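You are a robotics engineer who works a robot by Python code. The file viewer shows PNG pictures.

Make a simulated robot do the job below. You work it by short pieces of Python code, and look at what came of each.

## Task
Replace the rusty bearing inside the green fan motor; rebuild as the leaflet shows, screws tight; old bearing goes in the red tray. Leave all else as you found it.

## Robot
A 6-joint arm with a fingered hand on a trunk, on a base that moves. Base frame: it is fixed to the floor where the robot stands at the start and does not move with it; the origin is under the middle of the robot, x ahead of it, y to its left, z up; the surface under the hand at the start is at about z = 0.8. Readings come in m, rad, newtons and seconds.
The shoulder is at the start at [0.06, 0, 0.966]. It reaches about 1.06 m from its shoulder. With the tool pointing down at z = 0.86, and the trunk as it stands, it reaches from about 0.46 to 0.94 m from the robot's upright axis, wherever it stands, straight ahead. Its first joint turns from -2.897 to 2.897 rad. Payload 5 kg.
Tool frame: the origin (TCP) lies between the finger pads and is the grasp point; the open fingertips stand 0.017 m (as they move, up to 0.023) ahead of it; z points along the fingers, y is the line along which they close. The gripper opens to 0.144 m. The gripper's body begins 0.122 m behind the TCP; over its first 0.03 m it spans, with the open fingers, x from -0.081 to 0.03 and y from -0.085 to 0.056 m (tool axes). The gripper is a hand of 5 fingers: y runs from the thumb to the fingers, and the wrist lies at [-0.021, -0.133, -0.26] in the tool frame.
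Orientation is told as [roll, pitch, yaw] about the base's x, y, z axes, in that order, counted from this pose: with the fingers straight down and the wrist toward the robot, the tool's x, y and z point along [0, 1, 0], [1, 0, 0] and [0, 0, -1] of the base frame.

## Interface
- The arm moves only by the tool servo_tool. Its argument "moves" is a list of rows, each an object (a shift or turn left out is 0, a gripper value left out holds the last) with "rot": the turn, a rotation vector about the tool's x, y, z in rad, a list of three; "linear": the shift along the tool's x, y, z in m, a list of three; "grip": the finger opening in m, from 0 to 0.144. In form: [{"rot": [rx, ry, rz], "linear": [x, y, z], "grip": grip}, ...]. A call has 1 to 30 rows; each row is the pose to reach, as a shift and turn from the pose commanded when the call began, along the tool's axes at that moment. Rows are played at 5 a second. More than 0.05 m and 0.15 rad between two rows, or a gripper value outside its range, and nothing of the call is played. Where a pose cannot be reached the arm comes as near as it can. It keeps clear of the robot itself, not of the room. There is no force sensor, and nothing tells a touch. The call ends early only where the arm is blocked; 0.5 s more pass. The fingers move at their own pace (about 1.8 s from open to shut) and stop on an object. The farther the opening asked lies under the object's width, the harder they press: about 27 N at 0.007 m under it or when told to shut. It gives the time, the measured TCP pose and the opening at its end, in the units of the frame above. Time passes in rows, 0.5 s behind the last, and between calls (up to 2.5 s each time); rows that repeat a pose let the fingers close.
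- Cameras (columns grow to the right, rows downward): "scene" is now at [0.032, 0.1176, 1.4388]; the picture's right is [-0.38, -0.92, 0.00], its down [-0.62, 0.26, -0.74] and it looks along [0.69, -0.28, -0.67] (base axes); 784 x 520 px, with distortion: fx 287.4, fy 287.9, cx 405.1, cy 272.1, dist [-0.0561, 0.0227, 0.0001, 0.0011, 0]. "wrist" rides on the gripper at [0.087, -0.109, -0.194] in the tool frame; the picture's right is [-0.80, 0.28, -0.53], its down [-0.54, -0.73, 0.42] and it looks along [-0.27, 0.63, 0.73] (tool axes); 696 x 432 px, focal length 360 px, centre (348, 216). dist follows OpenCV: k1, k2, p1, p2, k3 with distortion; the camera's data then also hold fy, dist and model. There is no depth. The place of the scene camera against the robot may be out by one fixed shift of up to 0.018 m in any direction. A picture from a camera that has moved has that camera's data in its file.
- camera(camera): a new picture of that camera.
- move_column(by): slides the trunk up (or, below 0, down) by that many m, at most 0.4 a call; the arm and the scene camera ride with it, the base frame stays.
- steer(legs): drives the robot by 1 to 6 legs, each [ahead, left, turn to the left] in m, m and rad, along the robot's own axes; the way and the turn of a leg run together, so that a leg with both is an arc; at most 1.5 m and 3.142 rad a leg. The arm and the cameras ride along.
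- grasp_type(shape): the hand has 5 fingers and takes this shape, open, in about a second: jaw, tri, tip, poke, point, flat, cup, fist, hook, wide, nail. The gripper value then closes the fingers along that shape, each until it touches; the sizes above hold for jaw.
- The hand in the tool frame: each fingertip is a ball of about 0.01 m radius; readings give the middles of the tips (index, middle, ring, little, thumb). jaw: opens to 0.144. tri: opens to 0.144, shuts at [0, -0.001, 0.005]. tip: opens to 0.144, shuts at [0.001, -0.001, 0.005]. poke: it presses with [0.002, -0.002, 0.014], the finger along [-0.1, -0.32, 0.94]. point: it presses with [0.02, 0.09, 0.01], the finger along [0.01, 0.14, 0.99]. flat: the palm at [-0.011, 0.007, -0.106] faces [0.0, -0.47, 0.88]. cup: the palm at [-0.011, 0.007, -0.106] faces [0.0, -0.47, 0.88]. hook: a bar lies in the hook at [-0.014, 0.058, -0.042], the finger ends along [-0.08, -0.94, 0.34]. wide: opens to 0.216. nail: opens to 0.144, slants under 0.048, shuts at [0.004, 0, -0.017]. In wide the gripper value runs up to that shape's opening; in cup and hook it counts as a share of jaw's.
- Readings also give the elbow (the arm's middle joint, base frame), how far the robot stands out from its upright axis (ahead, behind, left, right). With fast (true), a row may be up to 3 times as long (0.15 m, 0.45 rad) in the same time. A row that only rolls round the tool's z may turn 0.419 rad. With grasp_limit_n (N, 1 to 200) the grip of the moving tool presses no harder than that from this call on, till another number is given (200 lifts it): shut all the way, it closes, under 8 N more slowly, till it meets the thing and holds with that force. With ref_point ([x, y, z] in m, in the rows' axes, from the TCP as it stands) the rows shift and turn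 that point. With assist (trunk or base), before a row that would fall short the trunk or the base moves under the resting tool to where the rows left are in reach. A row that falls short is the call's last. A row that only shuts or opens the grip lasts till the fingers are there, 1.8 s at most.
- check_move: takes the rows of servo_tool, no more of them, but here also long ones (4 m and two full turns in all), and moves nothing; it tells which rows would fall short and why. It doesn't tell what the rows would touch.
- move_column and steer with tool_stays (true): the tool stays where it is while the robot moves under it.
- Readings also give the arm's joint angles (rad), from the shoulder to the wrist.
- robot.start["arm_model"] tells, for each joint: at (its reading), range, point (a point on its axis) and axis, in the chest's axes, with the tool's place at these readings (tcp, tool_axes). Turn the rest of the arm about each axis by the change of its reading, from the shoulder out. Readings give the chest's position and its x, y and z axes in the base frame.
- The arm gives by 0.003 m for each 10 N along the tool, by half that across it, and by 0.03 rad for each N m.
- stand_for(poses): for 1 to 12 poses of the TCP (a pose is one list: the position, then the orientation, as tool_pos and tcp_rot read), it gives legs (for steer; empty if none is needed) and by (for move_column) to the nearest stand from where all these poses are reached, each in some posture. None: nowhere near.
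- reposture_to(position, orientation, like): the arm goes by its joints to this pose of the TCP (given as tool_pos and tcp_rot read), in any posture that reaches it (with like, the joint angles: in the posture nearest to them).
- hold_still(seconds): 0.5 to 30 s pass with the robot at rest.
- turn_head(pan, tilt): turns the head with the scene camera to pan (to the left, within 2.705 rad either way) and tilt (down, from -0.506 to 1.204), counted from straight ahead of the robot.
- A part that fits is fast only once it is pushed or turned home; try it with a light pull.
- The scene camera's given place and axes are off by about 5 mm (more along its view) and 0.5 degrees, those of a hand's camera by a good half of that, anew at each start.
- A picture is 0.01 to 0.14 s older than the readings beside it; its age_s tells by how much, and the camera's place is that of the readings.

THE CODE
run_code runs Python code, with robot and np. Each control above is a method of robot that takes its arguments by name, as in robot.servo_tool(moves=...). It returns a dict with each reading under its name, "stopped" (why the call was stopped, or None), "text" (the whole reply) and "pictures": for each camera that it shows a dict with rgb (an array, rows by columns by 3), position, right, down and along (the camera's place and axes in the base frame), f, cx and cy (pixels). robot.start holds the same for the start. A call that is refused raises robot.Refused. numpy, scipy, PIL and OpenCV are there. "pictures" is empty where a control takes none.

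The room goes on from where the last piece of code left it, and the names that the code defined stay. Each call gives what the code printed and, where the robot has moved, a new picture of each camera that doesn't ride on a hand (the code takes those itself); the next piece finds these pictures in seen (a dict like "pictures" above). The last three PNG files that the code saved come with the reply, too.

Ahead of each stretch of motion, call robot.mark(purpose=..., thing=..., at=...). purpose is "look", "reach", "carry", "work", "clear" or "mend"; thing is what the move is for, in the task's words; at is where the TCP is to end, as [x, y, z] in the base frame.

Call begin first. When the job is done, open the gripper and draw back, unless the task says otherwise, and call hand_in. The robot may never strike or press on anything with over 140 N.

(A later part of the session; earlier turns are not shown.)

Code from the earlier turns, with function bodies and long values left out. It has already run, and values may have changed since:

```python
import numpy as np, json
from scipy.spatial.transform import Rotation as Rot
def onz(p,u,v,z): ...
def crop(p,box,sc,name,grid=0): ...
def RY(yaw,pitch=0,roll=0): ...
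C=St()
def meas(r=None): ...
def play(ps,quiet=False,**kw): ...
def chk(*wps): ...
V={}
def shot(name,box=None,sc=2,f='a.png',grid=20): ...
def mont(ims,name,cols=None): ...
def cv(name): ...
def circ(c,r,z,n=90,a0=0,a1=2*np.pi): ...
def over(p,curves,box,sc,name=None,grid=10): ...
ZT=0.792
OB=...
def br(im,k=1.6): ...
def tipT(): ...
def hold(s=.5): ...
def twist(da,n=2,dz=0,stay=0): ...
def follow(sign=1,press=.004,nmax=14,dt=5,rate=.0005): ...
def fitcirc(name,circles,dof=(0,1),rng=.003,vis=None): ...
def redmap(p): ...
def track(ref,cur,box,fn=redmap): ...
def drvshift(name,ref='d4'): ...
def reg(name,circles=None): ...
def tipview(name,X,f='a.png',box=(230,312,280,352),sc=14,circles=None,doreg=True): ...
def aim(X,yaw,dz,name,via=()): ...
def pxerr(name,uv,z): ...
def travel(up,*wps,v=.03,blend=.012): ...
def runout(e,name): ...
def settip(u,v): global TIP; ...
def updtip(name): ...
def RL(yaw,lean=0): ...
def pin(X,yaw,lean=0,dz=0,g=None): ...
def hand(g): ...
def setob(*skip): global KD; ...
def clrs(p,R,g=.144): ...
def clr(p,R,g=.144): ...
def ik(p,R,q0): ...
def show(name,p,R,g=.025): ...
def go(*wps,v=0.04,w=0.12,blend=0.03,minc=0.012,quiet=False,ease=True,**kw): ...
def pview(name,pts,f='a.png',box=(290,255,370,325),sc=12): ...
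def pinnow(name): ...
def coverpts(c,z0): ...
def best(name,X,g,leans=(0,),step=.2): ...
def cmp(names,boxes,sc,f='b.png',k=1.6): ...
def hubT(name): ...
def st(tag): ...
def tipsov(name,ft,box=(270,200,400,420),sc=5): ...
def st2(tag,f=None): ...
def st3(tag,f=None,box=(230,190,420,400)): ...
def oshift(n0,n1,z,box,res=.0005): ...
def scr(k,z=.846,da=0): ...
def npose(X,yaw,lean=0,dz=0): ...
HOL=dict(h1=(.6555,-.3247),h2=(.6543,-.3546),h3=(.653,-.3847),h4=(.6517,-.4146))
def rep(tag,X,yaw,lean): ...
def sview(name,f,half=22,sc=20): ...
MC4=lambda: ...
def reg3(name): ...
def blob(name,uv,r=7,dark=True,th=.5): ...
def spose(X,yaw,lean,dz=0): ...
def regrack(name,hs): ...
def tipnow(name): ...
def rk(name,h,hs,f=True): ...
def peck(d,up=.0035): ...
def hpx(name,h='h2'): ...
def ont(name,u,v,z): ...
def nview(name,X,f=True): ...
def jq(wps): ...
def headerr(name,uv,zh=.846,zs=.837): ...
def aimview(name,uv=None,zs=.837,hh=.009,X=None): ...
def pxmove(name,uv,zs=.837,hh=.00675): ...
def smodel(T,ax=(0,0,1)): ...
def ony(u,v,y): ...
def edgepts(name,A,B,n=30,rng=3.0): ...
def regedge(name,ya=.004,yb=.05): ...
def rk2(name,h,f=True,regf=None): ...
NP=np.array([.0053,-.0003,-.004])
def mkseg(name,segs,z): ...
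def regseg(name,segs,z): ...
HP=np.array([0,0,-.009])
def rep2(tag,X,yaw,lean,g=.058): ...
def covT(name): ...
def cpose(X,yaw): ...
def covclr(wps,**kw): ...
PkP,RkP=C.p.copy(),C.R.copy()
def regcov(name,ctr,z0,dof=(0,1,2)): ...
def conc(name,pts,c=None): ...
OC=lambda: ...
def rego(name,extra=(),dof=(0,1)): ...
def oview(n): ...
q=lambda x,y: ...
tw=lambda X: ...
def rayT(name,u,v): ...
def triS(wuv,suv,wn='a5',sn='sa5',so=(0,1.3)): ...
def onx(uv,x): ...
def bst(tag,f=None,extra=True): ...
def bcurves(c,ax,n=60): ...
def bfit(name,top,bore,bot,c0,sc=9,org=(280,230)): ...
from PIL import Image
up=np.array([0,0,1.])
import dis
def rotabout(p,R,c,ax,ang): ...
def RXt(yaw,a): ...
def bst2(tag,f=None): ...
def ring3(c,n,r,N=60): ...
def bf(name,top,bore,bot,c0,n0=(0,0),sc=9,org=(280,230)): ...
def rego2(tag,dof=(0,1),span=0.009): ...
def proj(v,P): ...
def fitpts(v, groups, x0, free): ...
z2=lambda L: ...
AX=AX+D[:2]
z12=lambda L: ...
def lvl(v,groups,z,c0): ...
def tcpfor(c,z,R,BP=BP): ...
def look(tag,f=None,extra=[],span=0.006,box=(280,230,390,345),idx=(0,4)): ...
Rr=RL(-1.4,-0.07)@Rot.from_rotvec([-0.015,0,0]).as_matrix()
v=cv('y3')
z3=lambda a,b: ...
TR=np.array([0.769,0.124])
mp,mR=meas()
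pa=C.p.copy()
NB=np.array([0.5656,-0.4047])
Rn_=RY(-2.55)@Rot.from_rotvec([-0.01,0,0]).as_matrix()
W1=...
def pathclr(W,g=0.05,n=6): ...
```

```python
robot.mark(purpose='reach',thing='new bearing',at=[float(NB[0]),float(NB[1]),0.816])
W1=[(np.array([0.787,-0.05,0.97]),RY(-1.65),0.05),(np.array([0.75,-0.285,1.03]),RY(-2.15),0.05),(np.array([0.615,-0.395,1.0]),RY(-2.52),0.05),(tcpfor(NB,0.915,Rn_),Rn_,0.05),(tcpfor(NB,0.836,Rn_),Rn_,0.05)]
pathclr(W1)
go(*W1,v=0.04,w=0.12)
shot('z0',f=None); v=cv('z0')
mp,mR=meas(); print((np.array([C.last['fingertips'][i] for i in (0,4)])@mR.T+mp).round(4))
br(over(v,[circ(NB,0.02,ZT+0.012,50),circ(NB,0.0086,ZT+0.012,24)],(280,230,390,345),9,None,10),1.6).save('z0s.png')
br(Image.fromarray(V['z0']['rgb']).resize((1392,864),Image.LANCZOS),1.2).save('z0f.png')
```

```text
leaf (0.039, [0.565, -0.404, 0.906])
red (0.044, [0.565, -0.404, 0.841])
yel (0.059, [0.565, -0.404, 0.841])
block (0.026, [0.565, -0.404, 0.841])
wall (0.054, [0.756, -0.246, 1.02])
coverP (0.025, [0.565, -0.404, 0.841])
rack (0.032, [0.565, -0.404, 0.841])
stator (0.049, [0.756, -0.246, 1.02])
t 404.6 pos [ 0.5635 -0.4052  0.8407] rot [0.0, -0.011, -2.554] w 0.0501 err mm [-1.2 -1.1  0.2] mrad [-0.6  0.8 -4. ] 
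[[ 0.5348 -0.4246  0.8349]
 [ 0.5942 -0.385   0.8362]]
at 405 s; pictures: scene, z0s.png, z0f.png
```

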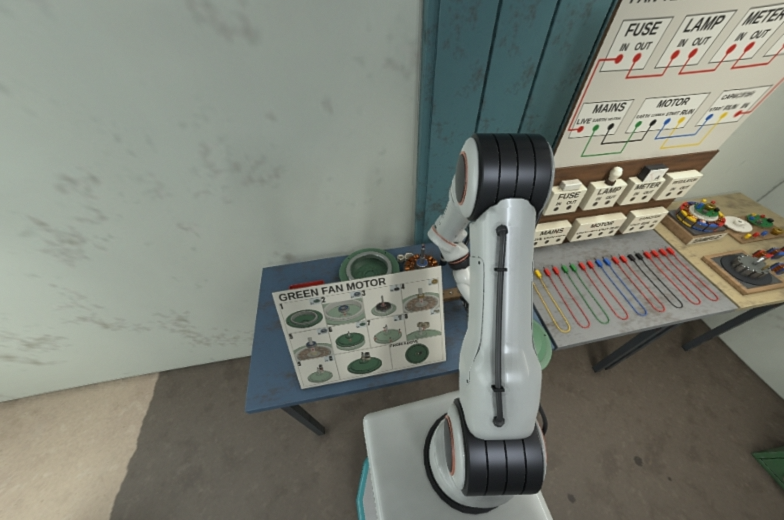

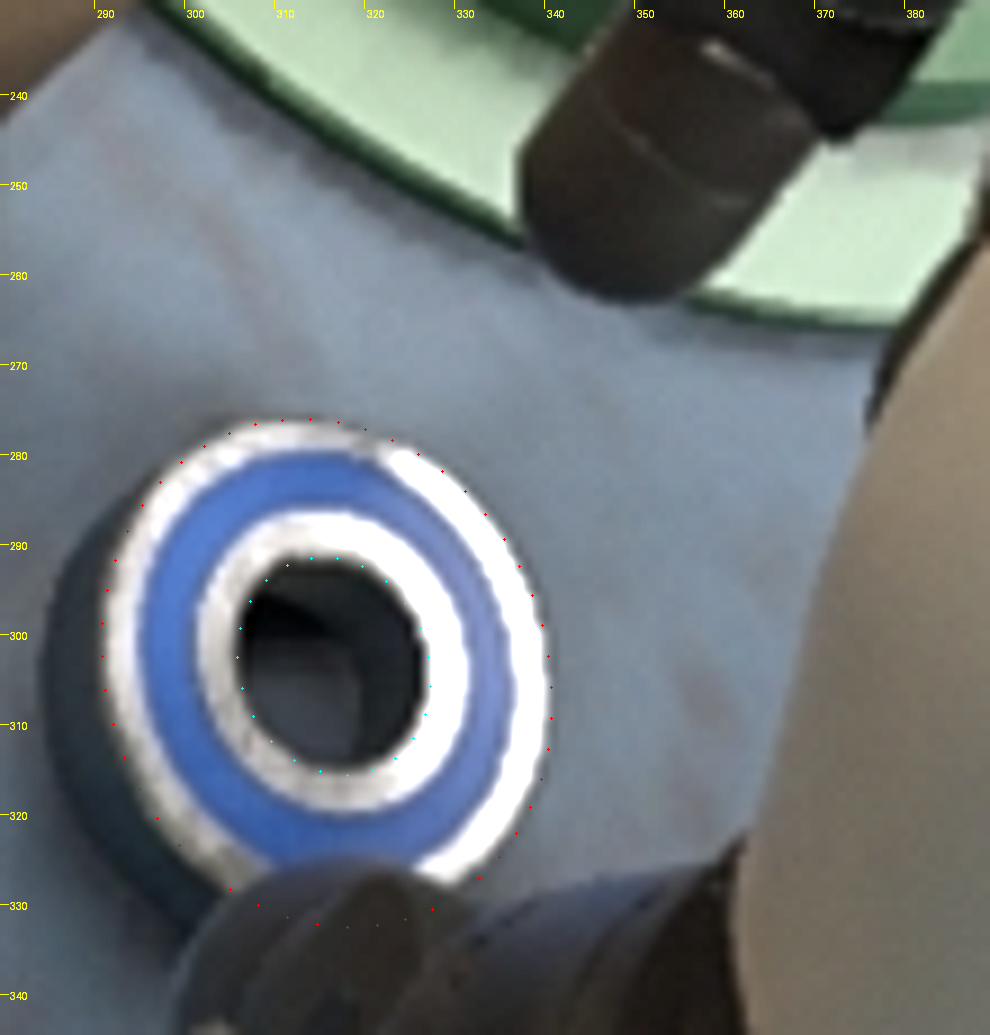

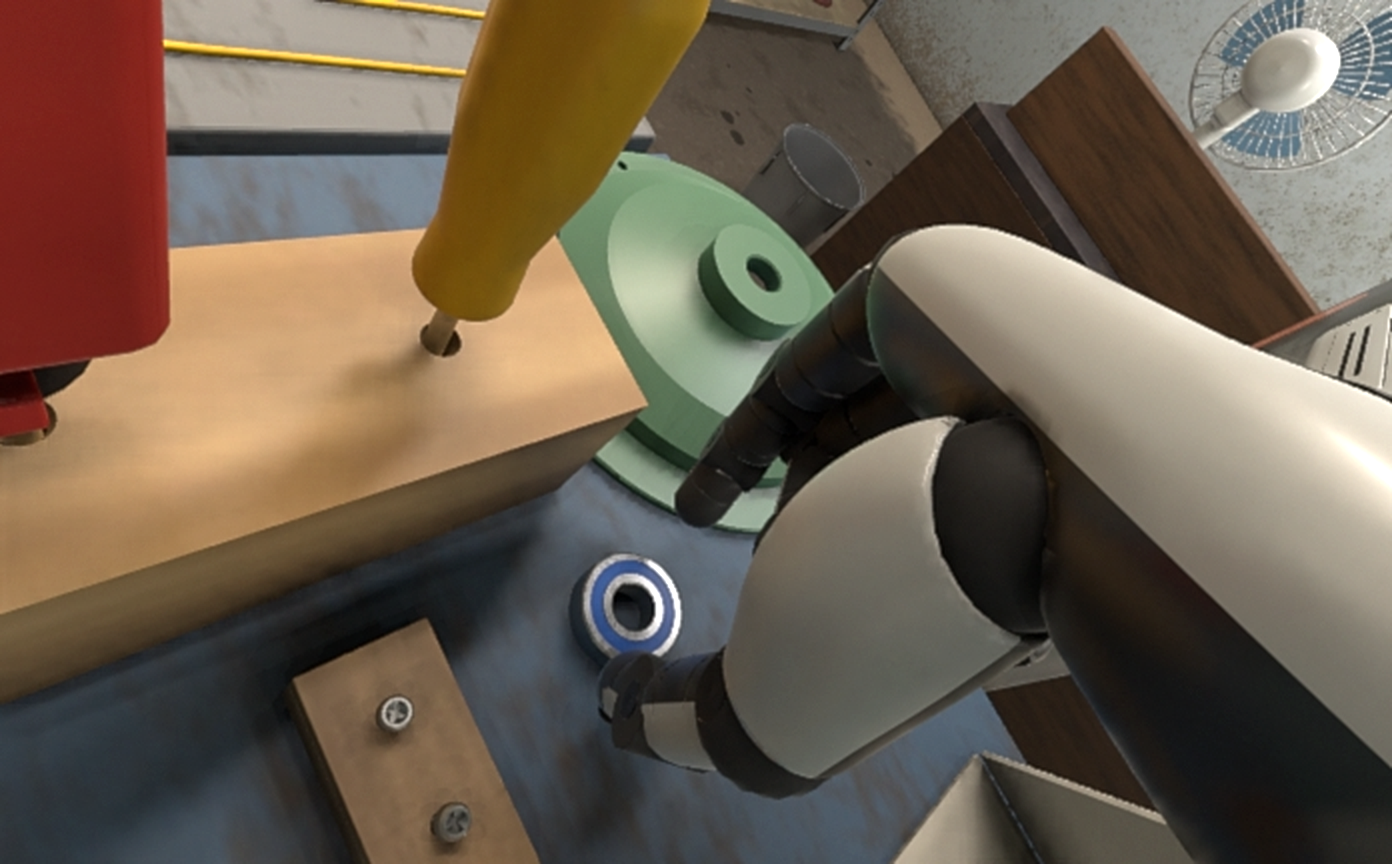

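```python
Rn_=RY(-2.55)@Rot.from_rotvec([-0.04,0,0]).as_matrix()
nb=NB+[0.001,0.0001]
play([(tcpfor(nb,z,Rn_),Rn_,0.046) for z in (0.828,0.819,0.812,0.8085)],grasp_limit_n=12)
shot('z1',f=None); v=cv('z1')
mp,mR=meas(); print((np.array([C.last['fingertips'][i] for i in (0,4)])@mR.T+mp).round(4),[C.last['fingertips'][i] for i in (0,4)])
br(over(v,[circ(NB,0.02,ZT+0.012,50),circ(NB,0.0086,ZT+0.012,24)],(280,230,390,345),9,None,10),1.6).save('z1s.png')
```

```text
t 405.9 pos [ 0.566  -0.4045  0.8166] rot [-0.001, -0.023, -2.552] w 0.0467 err mm [ 0.2 -0.6  3.6] mrad [ 10.3 -13.6  -2. ] 
[[ 0.5382 -0.4224  0.811 ]
 [ 0.5929 -0.3857  0.8119]] [[-0.0006, 0.0329, 0.0064], [-0.0007, -0.0329, 0.0039]]
at 406 s; pictures: scene, z1s.png
```

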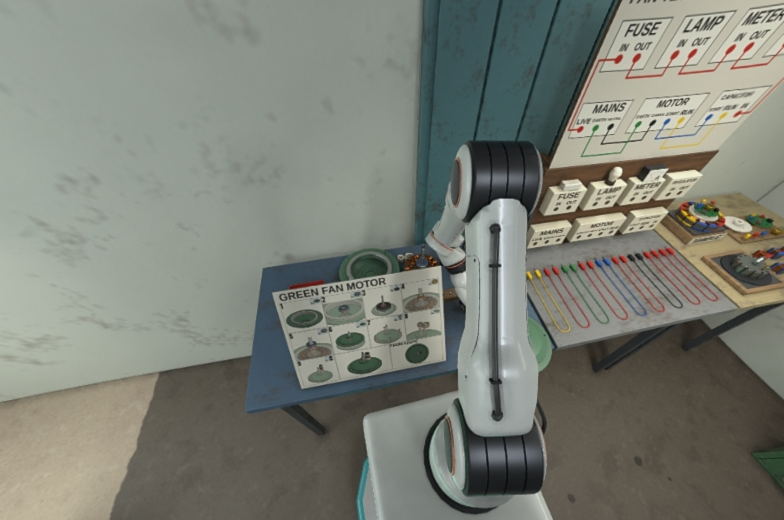

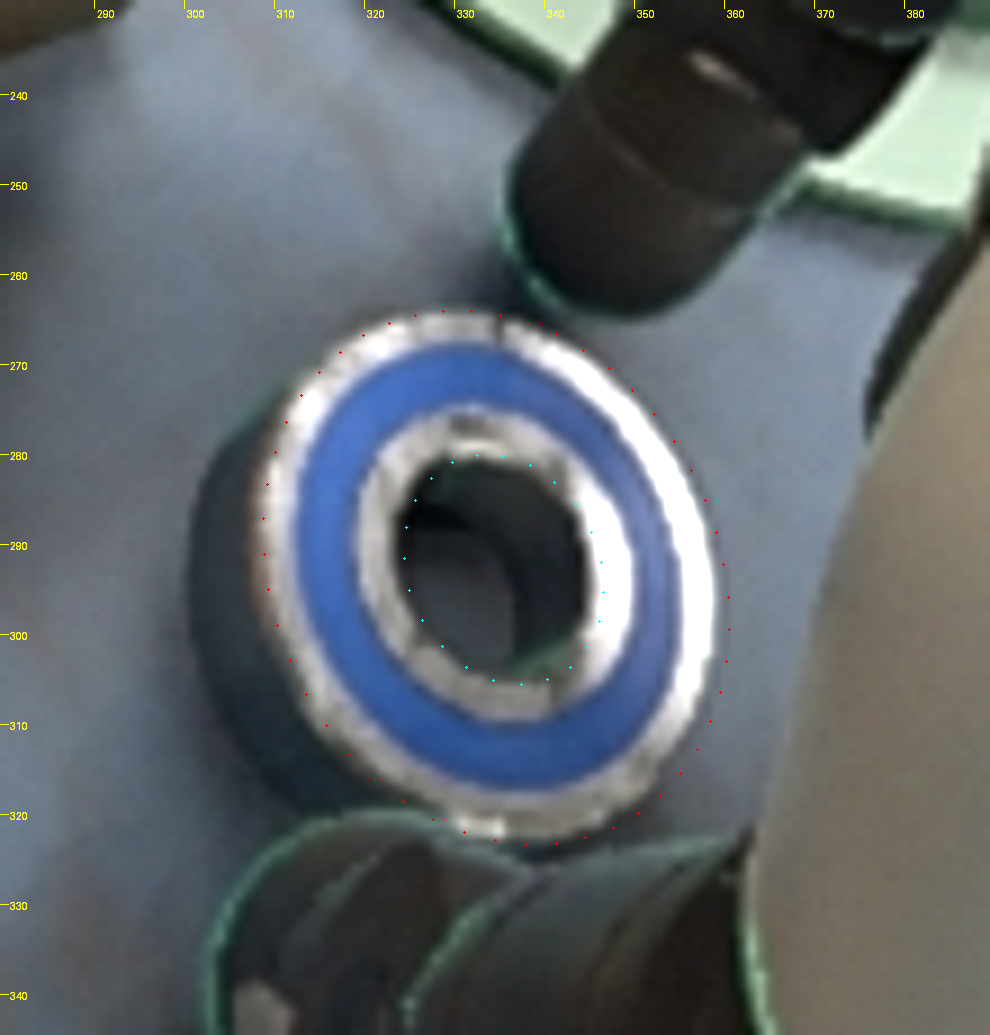

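```python
robot.mark(purpose='carry',thing='new bearing',at=[float(AX[0]),float(AX[1]),0.82])
pa=C.p+up*0.001+Rn_[:,0]*0.0008
play([(pa,Rn_,0.043),(pa,Rn_,0.031),(pa,Rn_,0.031)]+[(pa+up*d,Rn_,0.031) for d in (0.003,0.007,0.013,0.02)],grasp_limit_n=10)
shot('z2',f=None)
print([C.last['fingertips'][i] for i in (0,4)])
mont([br(crop(V[k],(290,235,380,340),8,None,10),1.6) for k in ('z1','z2')],'z12.png',2)
```

```text
t 408.0 pos [ 0.5651 -0.4049  0.8347] rot [-0.002, -0.041, -2.55] w 0.0273 err mm [-1.1 -0.3  0.7] mrad [ 1.1  1.9 -0.1] 
[[0.0011, 0.0251, 0.0058], [0.0004, -0.0258, 0.0055]]
at 408 s; pictures: scene, z12.png
```

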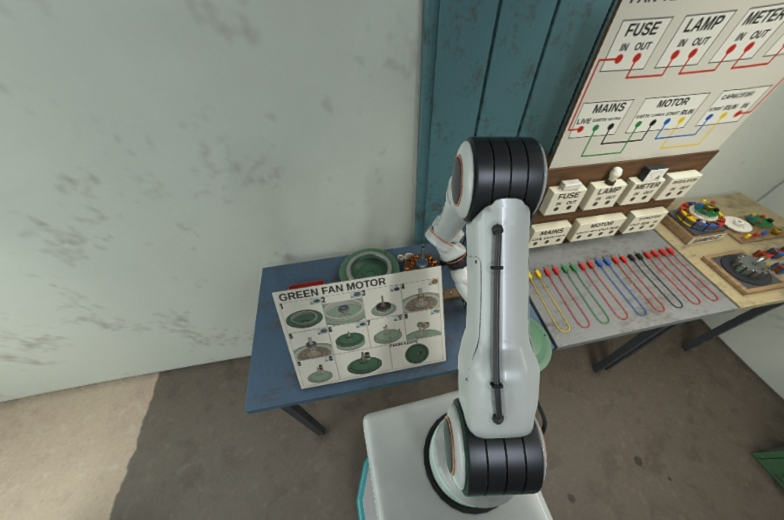

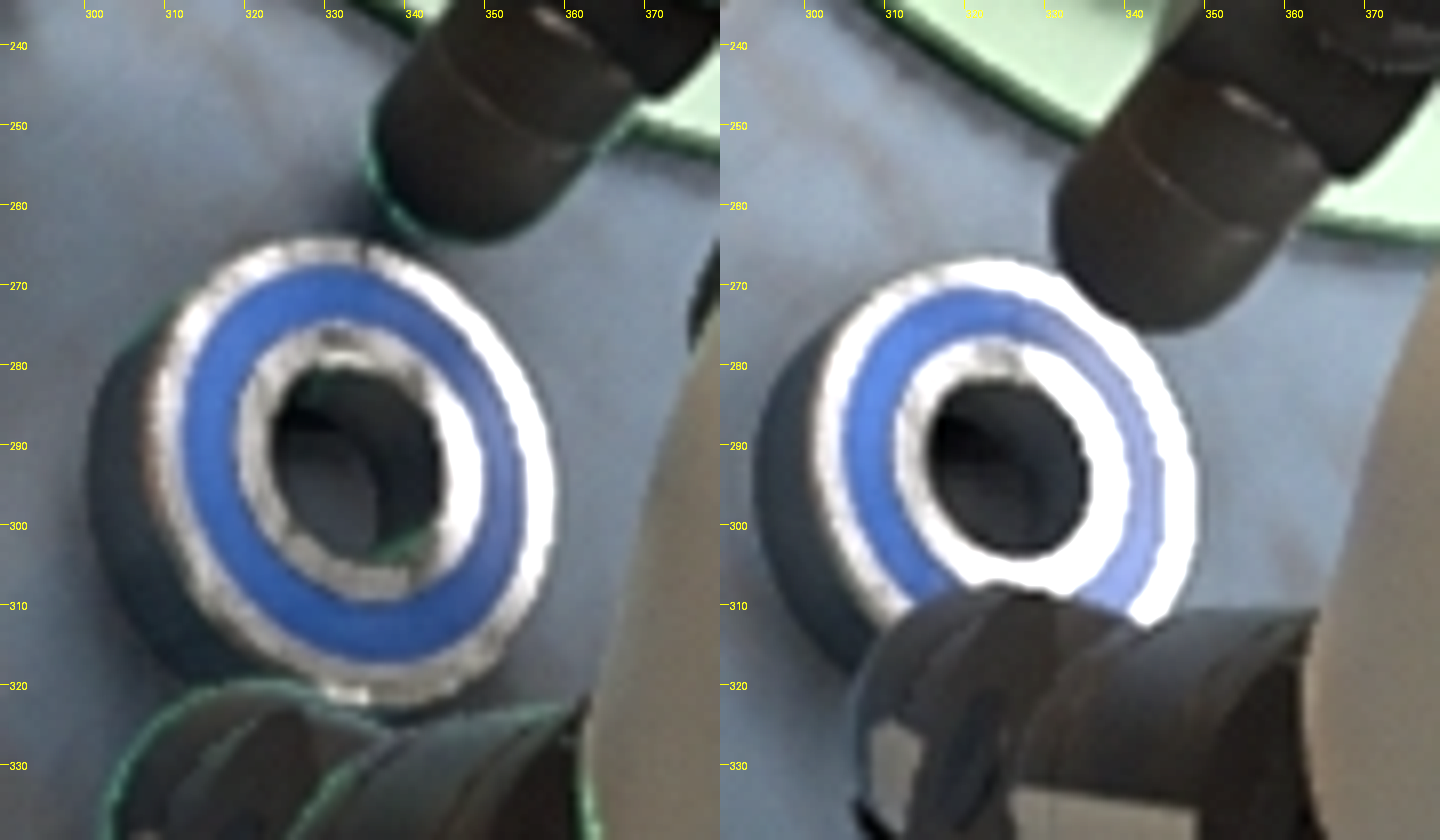

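```python
v=cv('z2')
z8=lambda L,ox=720: (np.array(L,float)-[ox,0])/8+np.array([290,235])-0.5
top=z8([(990,258),(900,277),(840,335),(812,430),(825,520),(870,590),(1165,615),(1195,550),(1193,470),(1160,380)])
bore=z8([(995,378),(945,398),(928,450),(945,510),(990,550),(1040,557),(1080,525),(1088,470),(1055,405)])
nb2,e=lvl(v,[(top,0.02),(bore,0.0086)],ZT+0.012,NB); print(nb2,(nb2-NB)*1000,Rn_[:2,:2].T@(nb2-NB)*1000,e.round(1))
print(HP,NP,PkP,RkP)
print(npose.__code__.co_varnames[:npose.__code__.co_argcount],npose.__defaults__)
```

```text
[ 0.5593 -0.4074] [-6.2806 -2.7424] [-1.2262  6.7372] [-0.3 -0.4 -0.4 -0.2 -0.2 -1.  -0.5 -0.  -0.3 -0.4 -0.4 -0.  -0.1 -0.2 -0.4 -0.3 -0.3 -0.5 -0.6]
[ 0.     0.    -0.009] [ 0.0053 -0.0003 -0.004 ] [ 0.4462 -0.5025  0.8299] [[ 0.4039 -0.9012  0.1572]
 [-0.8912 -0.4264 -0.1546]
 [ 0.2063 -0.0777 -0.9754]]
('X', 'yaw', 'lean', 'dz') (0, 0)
at 408 s; pictures: none, as the robot has not moved
```

```python
robot.mark(purpose='mend',thing='new bearing',at=[float(nb2[0]),float(nb2[1]),0.816])
Rn_=RY(-2.55)@Rot.from_rotvec([-0.02,0,0]).as_matrix()
BP=np.array([0.0,0.0,0.0045])
nb=nb2-Rn_[:2,1]*0.0008+Rn_[:2,0]*0.0005
play([(tcpfor(nb,z,Rn_,BP),Rn_,0.045) for z in (0.829,0.825,0.818,0.812,0.8085)],grasp_limit_n=4)
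def tipsw(idx=(0,4)):
    mp,mR=meas(); F_=np.array([C.last['fingertips'][i] for i in idx]); print('tips',((F_@mR.T+mp)*1000).round(1).tolist(),'tool',(F_*1000).round(1).tolist())
tipsw(); shot('z3',f=None)
pa=C.p.copy()
play([(pa,Rn_,0.031)]*5)
tipsw(); shot('z4',f=None)
mont([br(crop(V[k],(290,235,380,340),8,None,10),1.6) for k in ('z3','z4')],'z34.png',2)
```

```text
t 409.5 pos [ 0.5626 -0.4064  0.8177] rot [0.004, -0.011, -2.551] w 0.0427 err mm [2.3 1.  4.7] mrad [ 1.7 -9.7 -0.9] 
tips [[535.7, -423.9, 812.5], [590.1, -387.6, 813.2]] tool [[-0.5, 32.0, 5.6], [-0.3, -33.3, 4.1]]
t 411.0 pos [ 0.5628 -0.4065  0.8179] rot [0.002, -0.009, -2.549] w 0.0333 err mm [2.5 0.9 4.9] mrad [  4.5 -10.2   1. ] 
tips [[542.6, -421.1, 812.3], [587.8, -388.2, 813.0]] tool [[0.8, 24.8, 5.8], [-1.2, -31.0, 4.6]]
at 411 s; pictures: scene, z34.png
```

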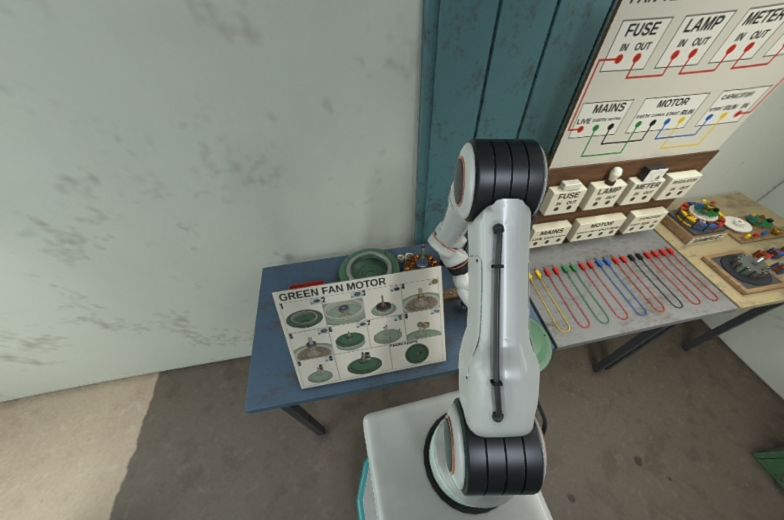

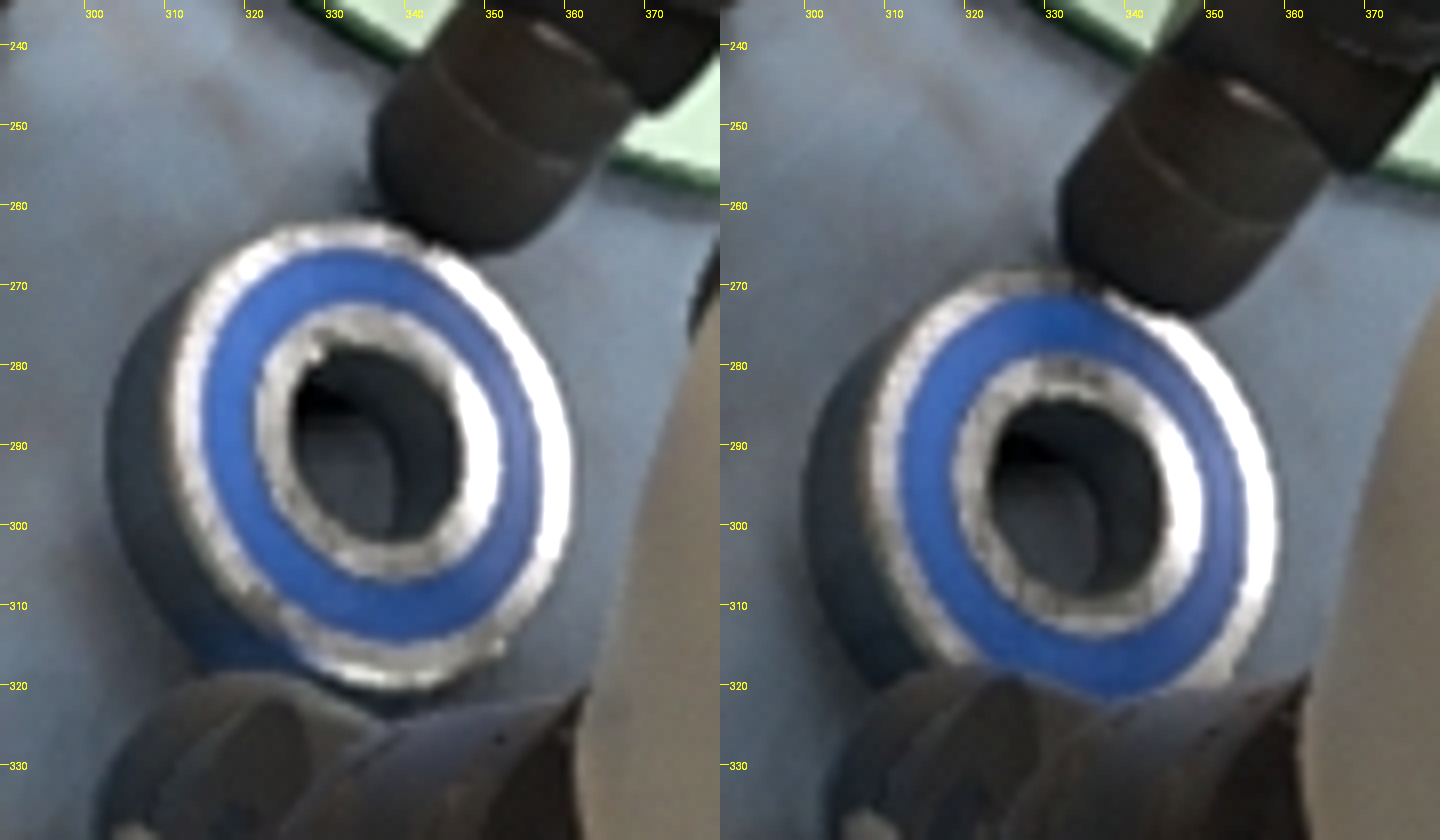

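```python
pa=C.p.copy(); Ra=C.R.copy()
cpiv=pa+Ra@np.array([0,-0.031,0.012])
L=[]
for a in (0.035,0.07):
    p_,R_=rotabout(pa,Ra,cpiv,Ra[:,0],a); L.append((p_+up*0.001,R_,0.031))
play(L+[L[-1]])
tipsw(); shot('z5',f=None)
mont([br(crop(V[k],(290,235,380,340),8,None,10),1.6) for k in ('z4','z5')],'z45.png',2)
```

```text
t 411.7 pos [ 0.5603 -0.4092  0.8179] rot [0.005, 0.038, -2.546] w 0.0339 err mm [ 0.6 -1.4  6.1] mrad [-10.9   7.2   3.8] 
tips [[542.0, -423.6, 811.8], [586.6, -390.9, 813.8]] tool [[1.6, 23.4, 5.2], [-0.4, -31.9, 5.3]]
at 412 s; pictures: scene, z45.png
```

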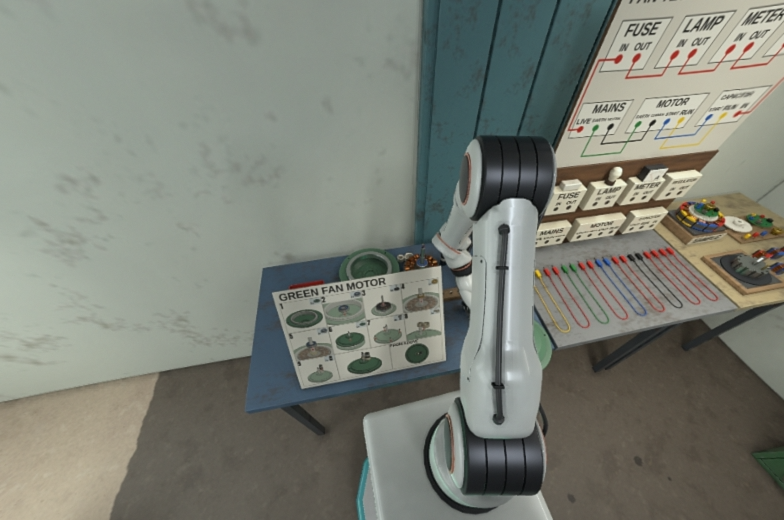

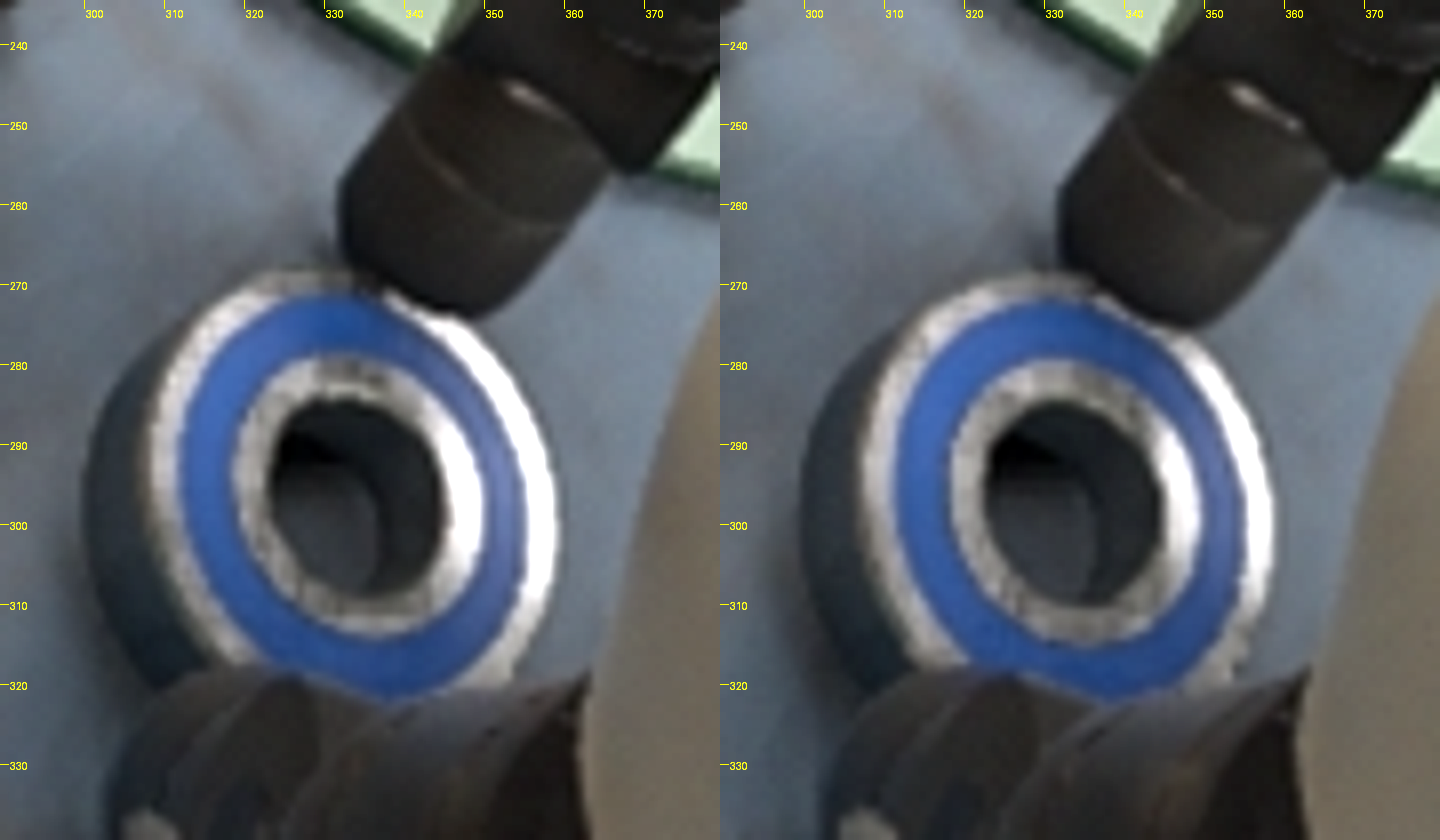

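```python
robot.mark(purpose='carry',thing='new bearing',at=[0.56,-0.408,0.826])
pa=C.p.copy(); Ra=C.R.copy()
play([(pa+up*d,Ra,0.031) for d in (0.002,0.004,0.006,0.008,0.010,0.0125)])
tipsw(); shot('z6',f=None)
mont([br(crop(V[k],(290,235,380,340),8,None,10),1.6) for k in ('z5','z6')],'z56.png',2)
```

```text
t 413.3 pos [ 0.5597 -0.4083  0.8256] rot [-0.002, 0.042, -2.548] w 0.0325 err mm [ 0.  -0.5  1.3] mrad [-2.8  7.8  2.1] 
tips [[539.1, -422.8, 818.5], [585.8, -390.2, 823.4]] tool [[0.5, 25.4, 6.0], [-0.4, -31.7, 3.5]]
at 413 s; pictures: scene, z56.png
```

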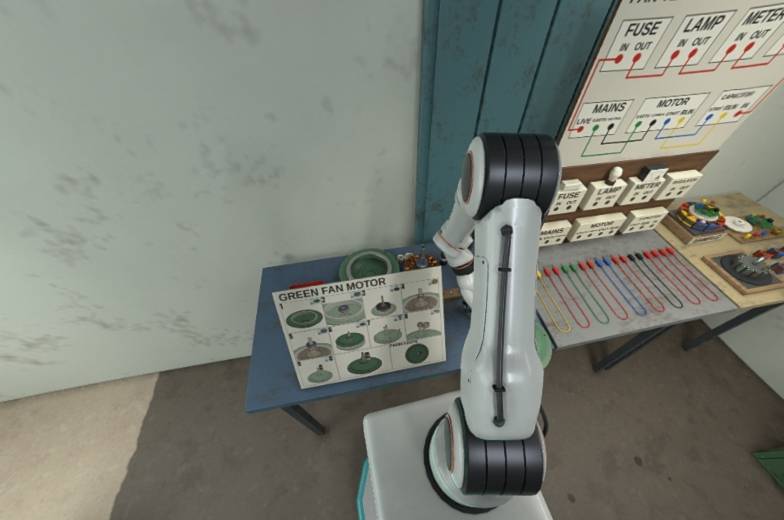

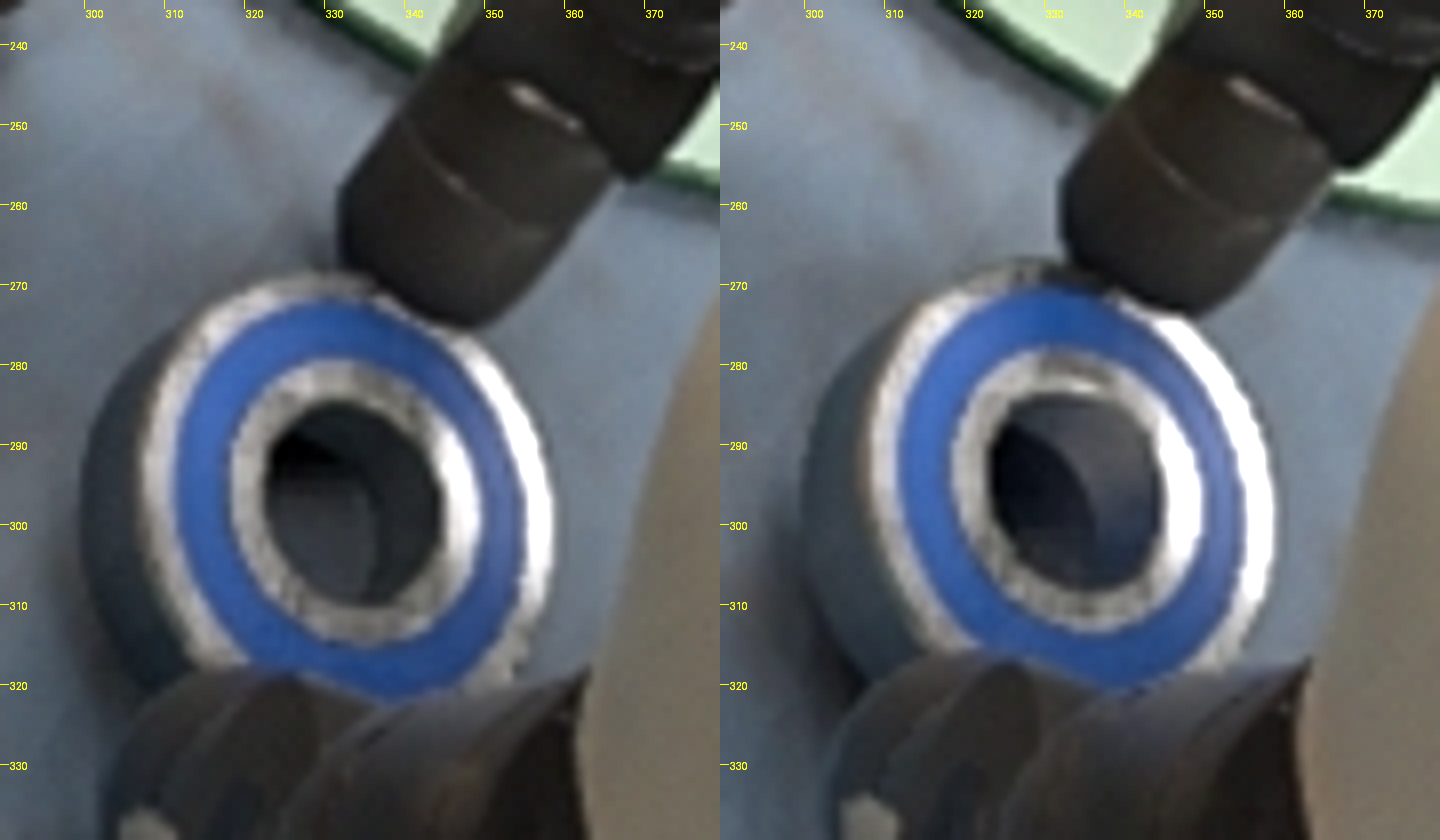

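```python
pa=C.p.copy()
play([(pa+up*d,Ra,0.031) for d in (0.002,0.005,0.009,0.014,0.019,0.023,0.026)])
tipsw(); shot('z7',f=None)
def bluefit(tag,box=(285,240,385,345)):
    im=V[tag]['rgb'].astype(float)[box[1]:box[3],box[0]:box[2]]
    m=(im[...,2]-im[...,0]>45)&(im[...,2]-im[...,1]>25)
    ys,xs=np.nonzero(m); return m.sum(),xs.mean()+box[0],ys.mean()+box[1]
for k in ('z5','z6','z7'): print(k,bluefit(k))
mont([br(crop(V[k],(290,235,380,340),8,None,10),1.6) for k in ('z6','z7')],'z67.png',2)
```

```text
t 415.2 pos [ 0.5587 -0.4082  0.8503] rot [-0.002, 0.042, -2.548] w 0.0325 err mm [-1.  -0.4 -0. ] mrad [-2.8  7.8  2.1] 
tips [[538.1, -422.7, 843.2], [584.8, -390.1, 848.1]] tool [[0.5, 25.4, 6.0], [-0.4, -31.7, 3.5]]
z5 (492, 327.7662601626016, 296.4105691056911)
z6 (478, 327.3493723849372, 295.0878661087866)
z7 (532, 329.43045112781954, 295.42293233082705)
at 415 s; pictures: scene, z67.png
```

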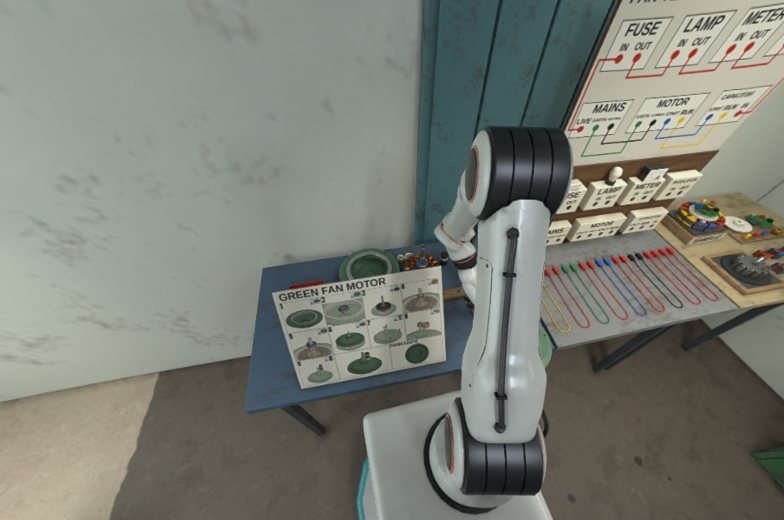

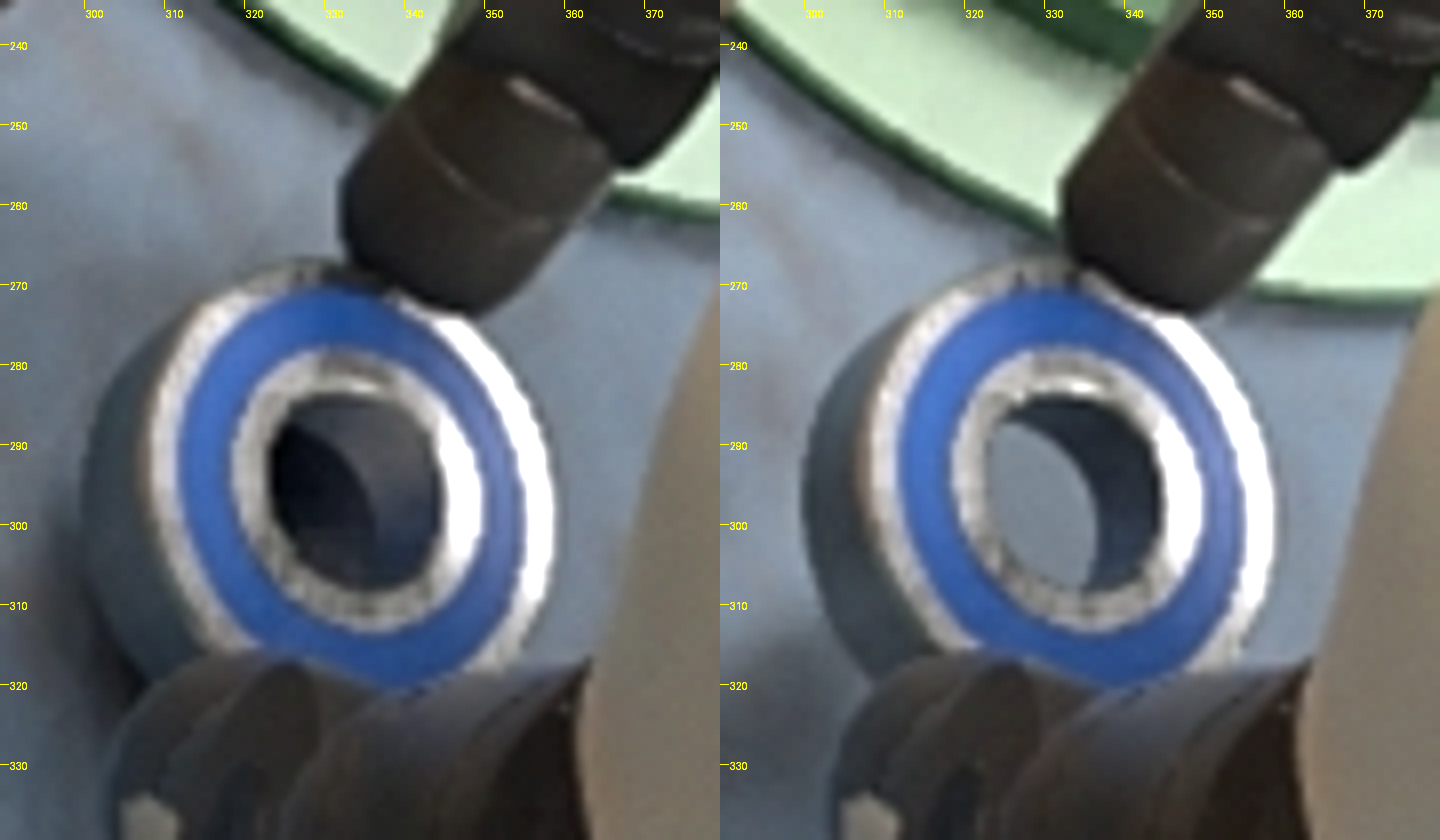

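```python
v=cv('z5')
top=z8([(1040,268),(960,285),(900,340),(865,420),(863,510),(890,600),(930,660),(1240,660),(1268,590),(1272,510),(1250,420)])
bore=z8([(1055,400),(1010,418),(986,470),(997,540),(1040,592),(1090,605),(1140,585),(1163,530),(1150,465),(1110,418)])
c5,e=lvl(v,[(top,0.02),(bore,0.0086)],ZT+0.012,nb2); print(c5,e.round(1))
mp,mR=V['z5']['mp'],V['z5']['mR']; B5=mR.T@(np.r_[c5,ZT+0.012]-mp); print('in tool z5',B5*1000,'normal',mR.T@up)
conv=lambda L:((np.array(L,float)-[720,0])/8+[290,235]-[280,230])*9
top=conv([(1040,256),(960,275),(900,330),(868,410),(866,500),(890,590),(930,645),(1240,650),(1268,580),(1273,500),(1252,415)])
bore=conv([(1060,392),(1012,410),(988,460),(997,530),(1040,580),(1090,592),(1140,572),(1164,520),(1152,455),(1112,408)])
bot=conv([(850,352),(815,420),(802,500),(815,580),(850,645)])
mp,mR=V['z7']['mp'],V['z7']['mR']
c_,n_,cs=bf('z7',top,bore,bot,mp+mR@B5)
B7=mR.T@(c_-mp); print('in tool z7',B7*1000,'n world',n_,'n tool',mR.T@n_)
# slide along the view ray to the depth found on the table
cam=mR.T@(cv('z7')['position']-mp); d=B7-cam; B7b=cam+d*((B5[2]-0.0005-cam[2])/d[2]); print(B7b*1000)
```

```text
[ 0.5635 -0.4062] [-0.2  0.1 -0.1 -0.2 -0.5 -0.6 -0.7 -0.4 -0.5 -0.6 -0.4 -0.2  0.1 -0.1 -0.2 -0.  -0.   0.2 -0.  -0.4 -0.5]
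in tool z5 [-0.7025 -4.0538  6.7846] normal [ 0.005  -0.038  -0.9993]
c-seat [-252.3 -303.7   25.1] n [-0.007 -0.006  1.   ] rms 0.37
in tool z7 [-2.3407  0.1996 10.1669] n world [-0.0065 -0.0056  1.    ] n tool [-0.001  -0.0335 -0.9994]
[-0.6992 -1.883   6.2846]
at 415 s; pictures: none, as the robot has not moved
```

```python
robot.mark(purpose='carry',thing='new bearing',at=[float(AX[0]),float(AX[1]),0.823])
BB=np.array([-0.0007,-0.0025,0.0063])
Rm_=RXt(-1.9,0.042)
W1=[(np.array([0.562,-0.406,0.92]),Ra,0.031),(np.array([0.615,-0.395,1.0]),RXt(-2.52,0.045),0.031),(np.array([0.75,-0.285,1.03]),RXt(-2.15,0.045),0.031),(np.array([0.803,-0.125,0.97]),Rm_,0.031),(tcpfor(AX,0.90,Rm_,BB),Rm_,0.031),(tcpfor(AX,0.835,Rm_,BB),Rm_,0.031)]
pathclr(W1,0.04); chk(*W1)
```

```text
leaf (0.044, [0.56, -0.408, 0.862])
red (0.048, [0.56, -0.408, 0.862])
yel (0.059, [0.597, -0.399, 0.973])
block (0.03, [0.56, -0.408, 0.862])
wall (0.022, [0.81, -0.105, 0.852])
coverP (0.043, [0.56, -0.408, 0.862])
rack (0.05, [0.56, -0.408, 0.862])
stator (0.039, [0.768, -0.232, 1.01])
rotor (0.011, [0.81, -0.105, 0.841])
clear 0.014 every row is in reach
fingertips at the last pose, as now bent (base frame): [[0.802, -0.129, 0.835], [0.799, -0.1, 0.92], [0.778, -0.09, 0.931], [0.762, -0.083, 0.939], [0.82, -0.076, 0.839]]
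at 415 s; pictures: scene
```

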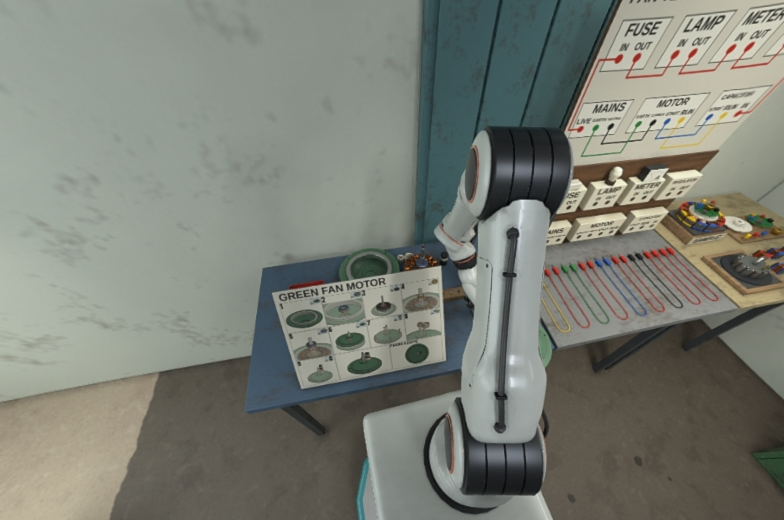

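```python
W1[3]=(np.array([0.803,-0.135,0.995]),Rm_,0.031)
go(*W1,v=0.027,w=0.1)
D=look('z8','z8s.png',[circ(AX,0.0215,0.8077,50)])
tipsw()
```

```text
t 421.4 pos [ 0.81   -0.1039  0.8424] rot [-0.003, 0.045, -1.903] w 0.0325 err mm [0.4 1.4 1.2] mrad [ 3.8  1.9 -2.9] 
Traceback (most recent call last):
  File "code257", line 3, in <module>
    D=look('z8','z8s.png',[circ(AX,0.0215,0.8077,50)])
  File "code238", line 9, in look
    shot(tag,f=None); V[tag]['ft']=[C.last['fingertips'][i] for i in idx]
    ~~~~^^^^^^^^^^^^
  File "code10", line 65, in shot
    p=cam();p['cp']=C.p.copy();p['cR']=C.R.copy();p['mp'],p['mR']=meas();p['w']=C.last['gripper_width'];V[name]=p
TypeError: 'numpy.ndarray' object is not callable
at 421 s; pictures: scene
```

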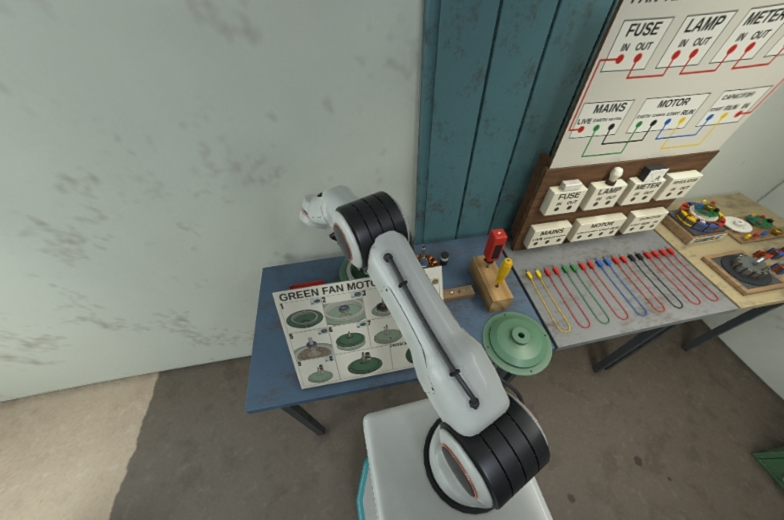

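```python
def cam(name='wrist'): return dict(robot.camera(camera=name)['pictures'][name])
import types
def names(co):
    s=set()
    for ins in dis.get_instructions(co):
        if ins.opname=='LOAD_GLOBAL': s.add(ins.argval)
    for c in co.co_consts:
        if isinstance(c,types.CodeType): s|=names(c)
    return s
USED={}
for k,f_ in list(globals().items()):
    if isinstance(f_,types.FunctionType) and f_.__code__.co_filename.startswith('code'):
        for n in names(f_.__code__):
            if n in globals() and not isinstance(globals()[n],(types.ModuleType,type)): USED.setdefault(n,[]).append(k)
print({n:(type(globals()[n]).__name__,u[:3]) for n,u in USED.items() if not callable(globals()[n])})
D=look('z8','z8s.png',[circ(AX,0.0215,0.8077,50)])
tipsw()
```

```text
{'robot': ('Robot', ['cam', 'play', 'chk']), 'AM': ('dict', ['fk']), 'R0': ('ndarray', ['RY', 'eul']), 'C': ('St', ['meas', 'path', 'rows']), 'SH': ('ndarray', ['elbow']), 'V': ('dict', ['shot', 'cv', 'ba']), 'MP': ('ndarray', ['toolprior', 'pj', 'cv']), 'MR': ('ndarray', ['toolprior', 'pj', 'cv']), 'OBS': ('list', ['ob', 'ba', 'automatch']), 'F': ('float64', ['pj', 'cv', 'ba']), 'POSE': ('dict', ['cv', 'ba', 'poses']), 'CAL': ('ndarray', ['cv', 'ba', 'tv']), 'EXTRA': ('list', ['ba']), 'PTS': ('dict', ['ba', 'automatch']), 'ZT': ('float64', ['ba']), 'TOBS': ('list', ['ba']), 'FS': ('float', ['ba']), 'ZP': ('dict', ['ba']), 'OB': ('dict', ['setob']), 'AX': ('ndarray', ['tabok', 'hubT', 'st2']), 'HM': ('ndarray', ['tabok', 'fitcirc', 'covT']), 'TIPz': ('float', ['tipT']), 'TIPpx': ('ndarray', ['tipT']), 'DD': ('ndarray', ['Rdrv']), 'TIP': ('ndarray', ['at', 'tipview', 'twist']), 'STIP': ('ndarray', ['tipnow', 'spose', 'hpx']), 'MC': ('list', ['reg', 'hubT', 'st2']), 'ERR': ('ndarray', ['aim']), 'S': ('dict',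 ['runout']), 'PP': ('ndarray', ['pin', 'pview', 'pinnow']), 'KD': ('dict', ['clrs', 'covclr']), 'JI': ('list', ['ik']), 'SA': ('dict', ['scr']), 'NP': ('ndarray', ['npose', 'nview', 'headerr']), 'q0': ('ndarray', ['rep', 'rep2']), 'HOL': ('dict', ['regrack', 'rk', 'hpx']), 'ZR': ('float', ['regrack', 'rk', 'hpx']), 'mR': ('ndarray', ['tw']), 'mp': ('ndarray', ['tw']), 'c1': ('ndarray', ['regedge']), 'uy': ('ndarray', ['regedge']), 'ux': ('ndarray', ['regedge']), 'HP': ('ndarray', ['rep2']), 'COVR': ('ndarray', ['covT']), 'COV0': ('ndarray', ['covT']), 'HUB': ('ndarray', ['cpose', 'covclr']), 'HUBR': ('ndarray', ['cpose', 'covclr']), 'BZ': ('float', ['OC']), 'BT': ('float', ['bst', 'bfit', 'bst2'])}
z8 w 0.0325 D [ 0.  -0.5  0. ] score -33.5 ft [[0.5, 25.4, 6.0], [-0.1, -29.8, 4.2]] tips in motor [[-7.6, -24.8, 835.3], [9.8, 27.4, 839.5]]
tips [[802.3, -127.8, 835.3], [819.7, -75.5, 839.5]] tool [[0.5, 25.4, 6.0], [-0.1, -29.8, 4.2]]
at 421 s; pictures: z8s.png
```

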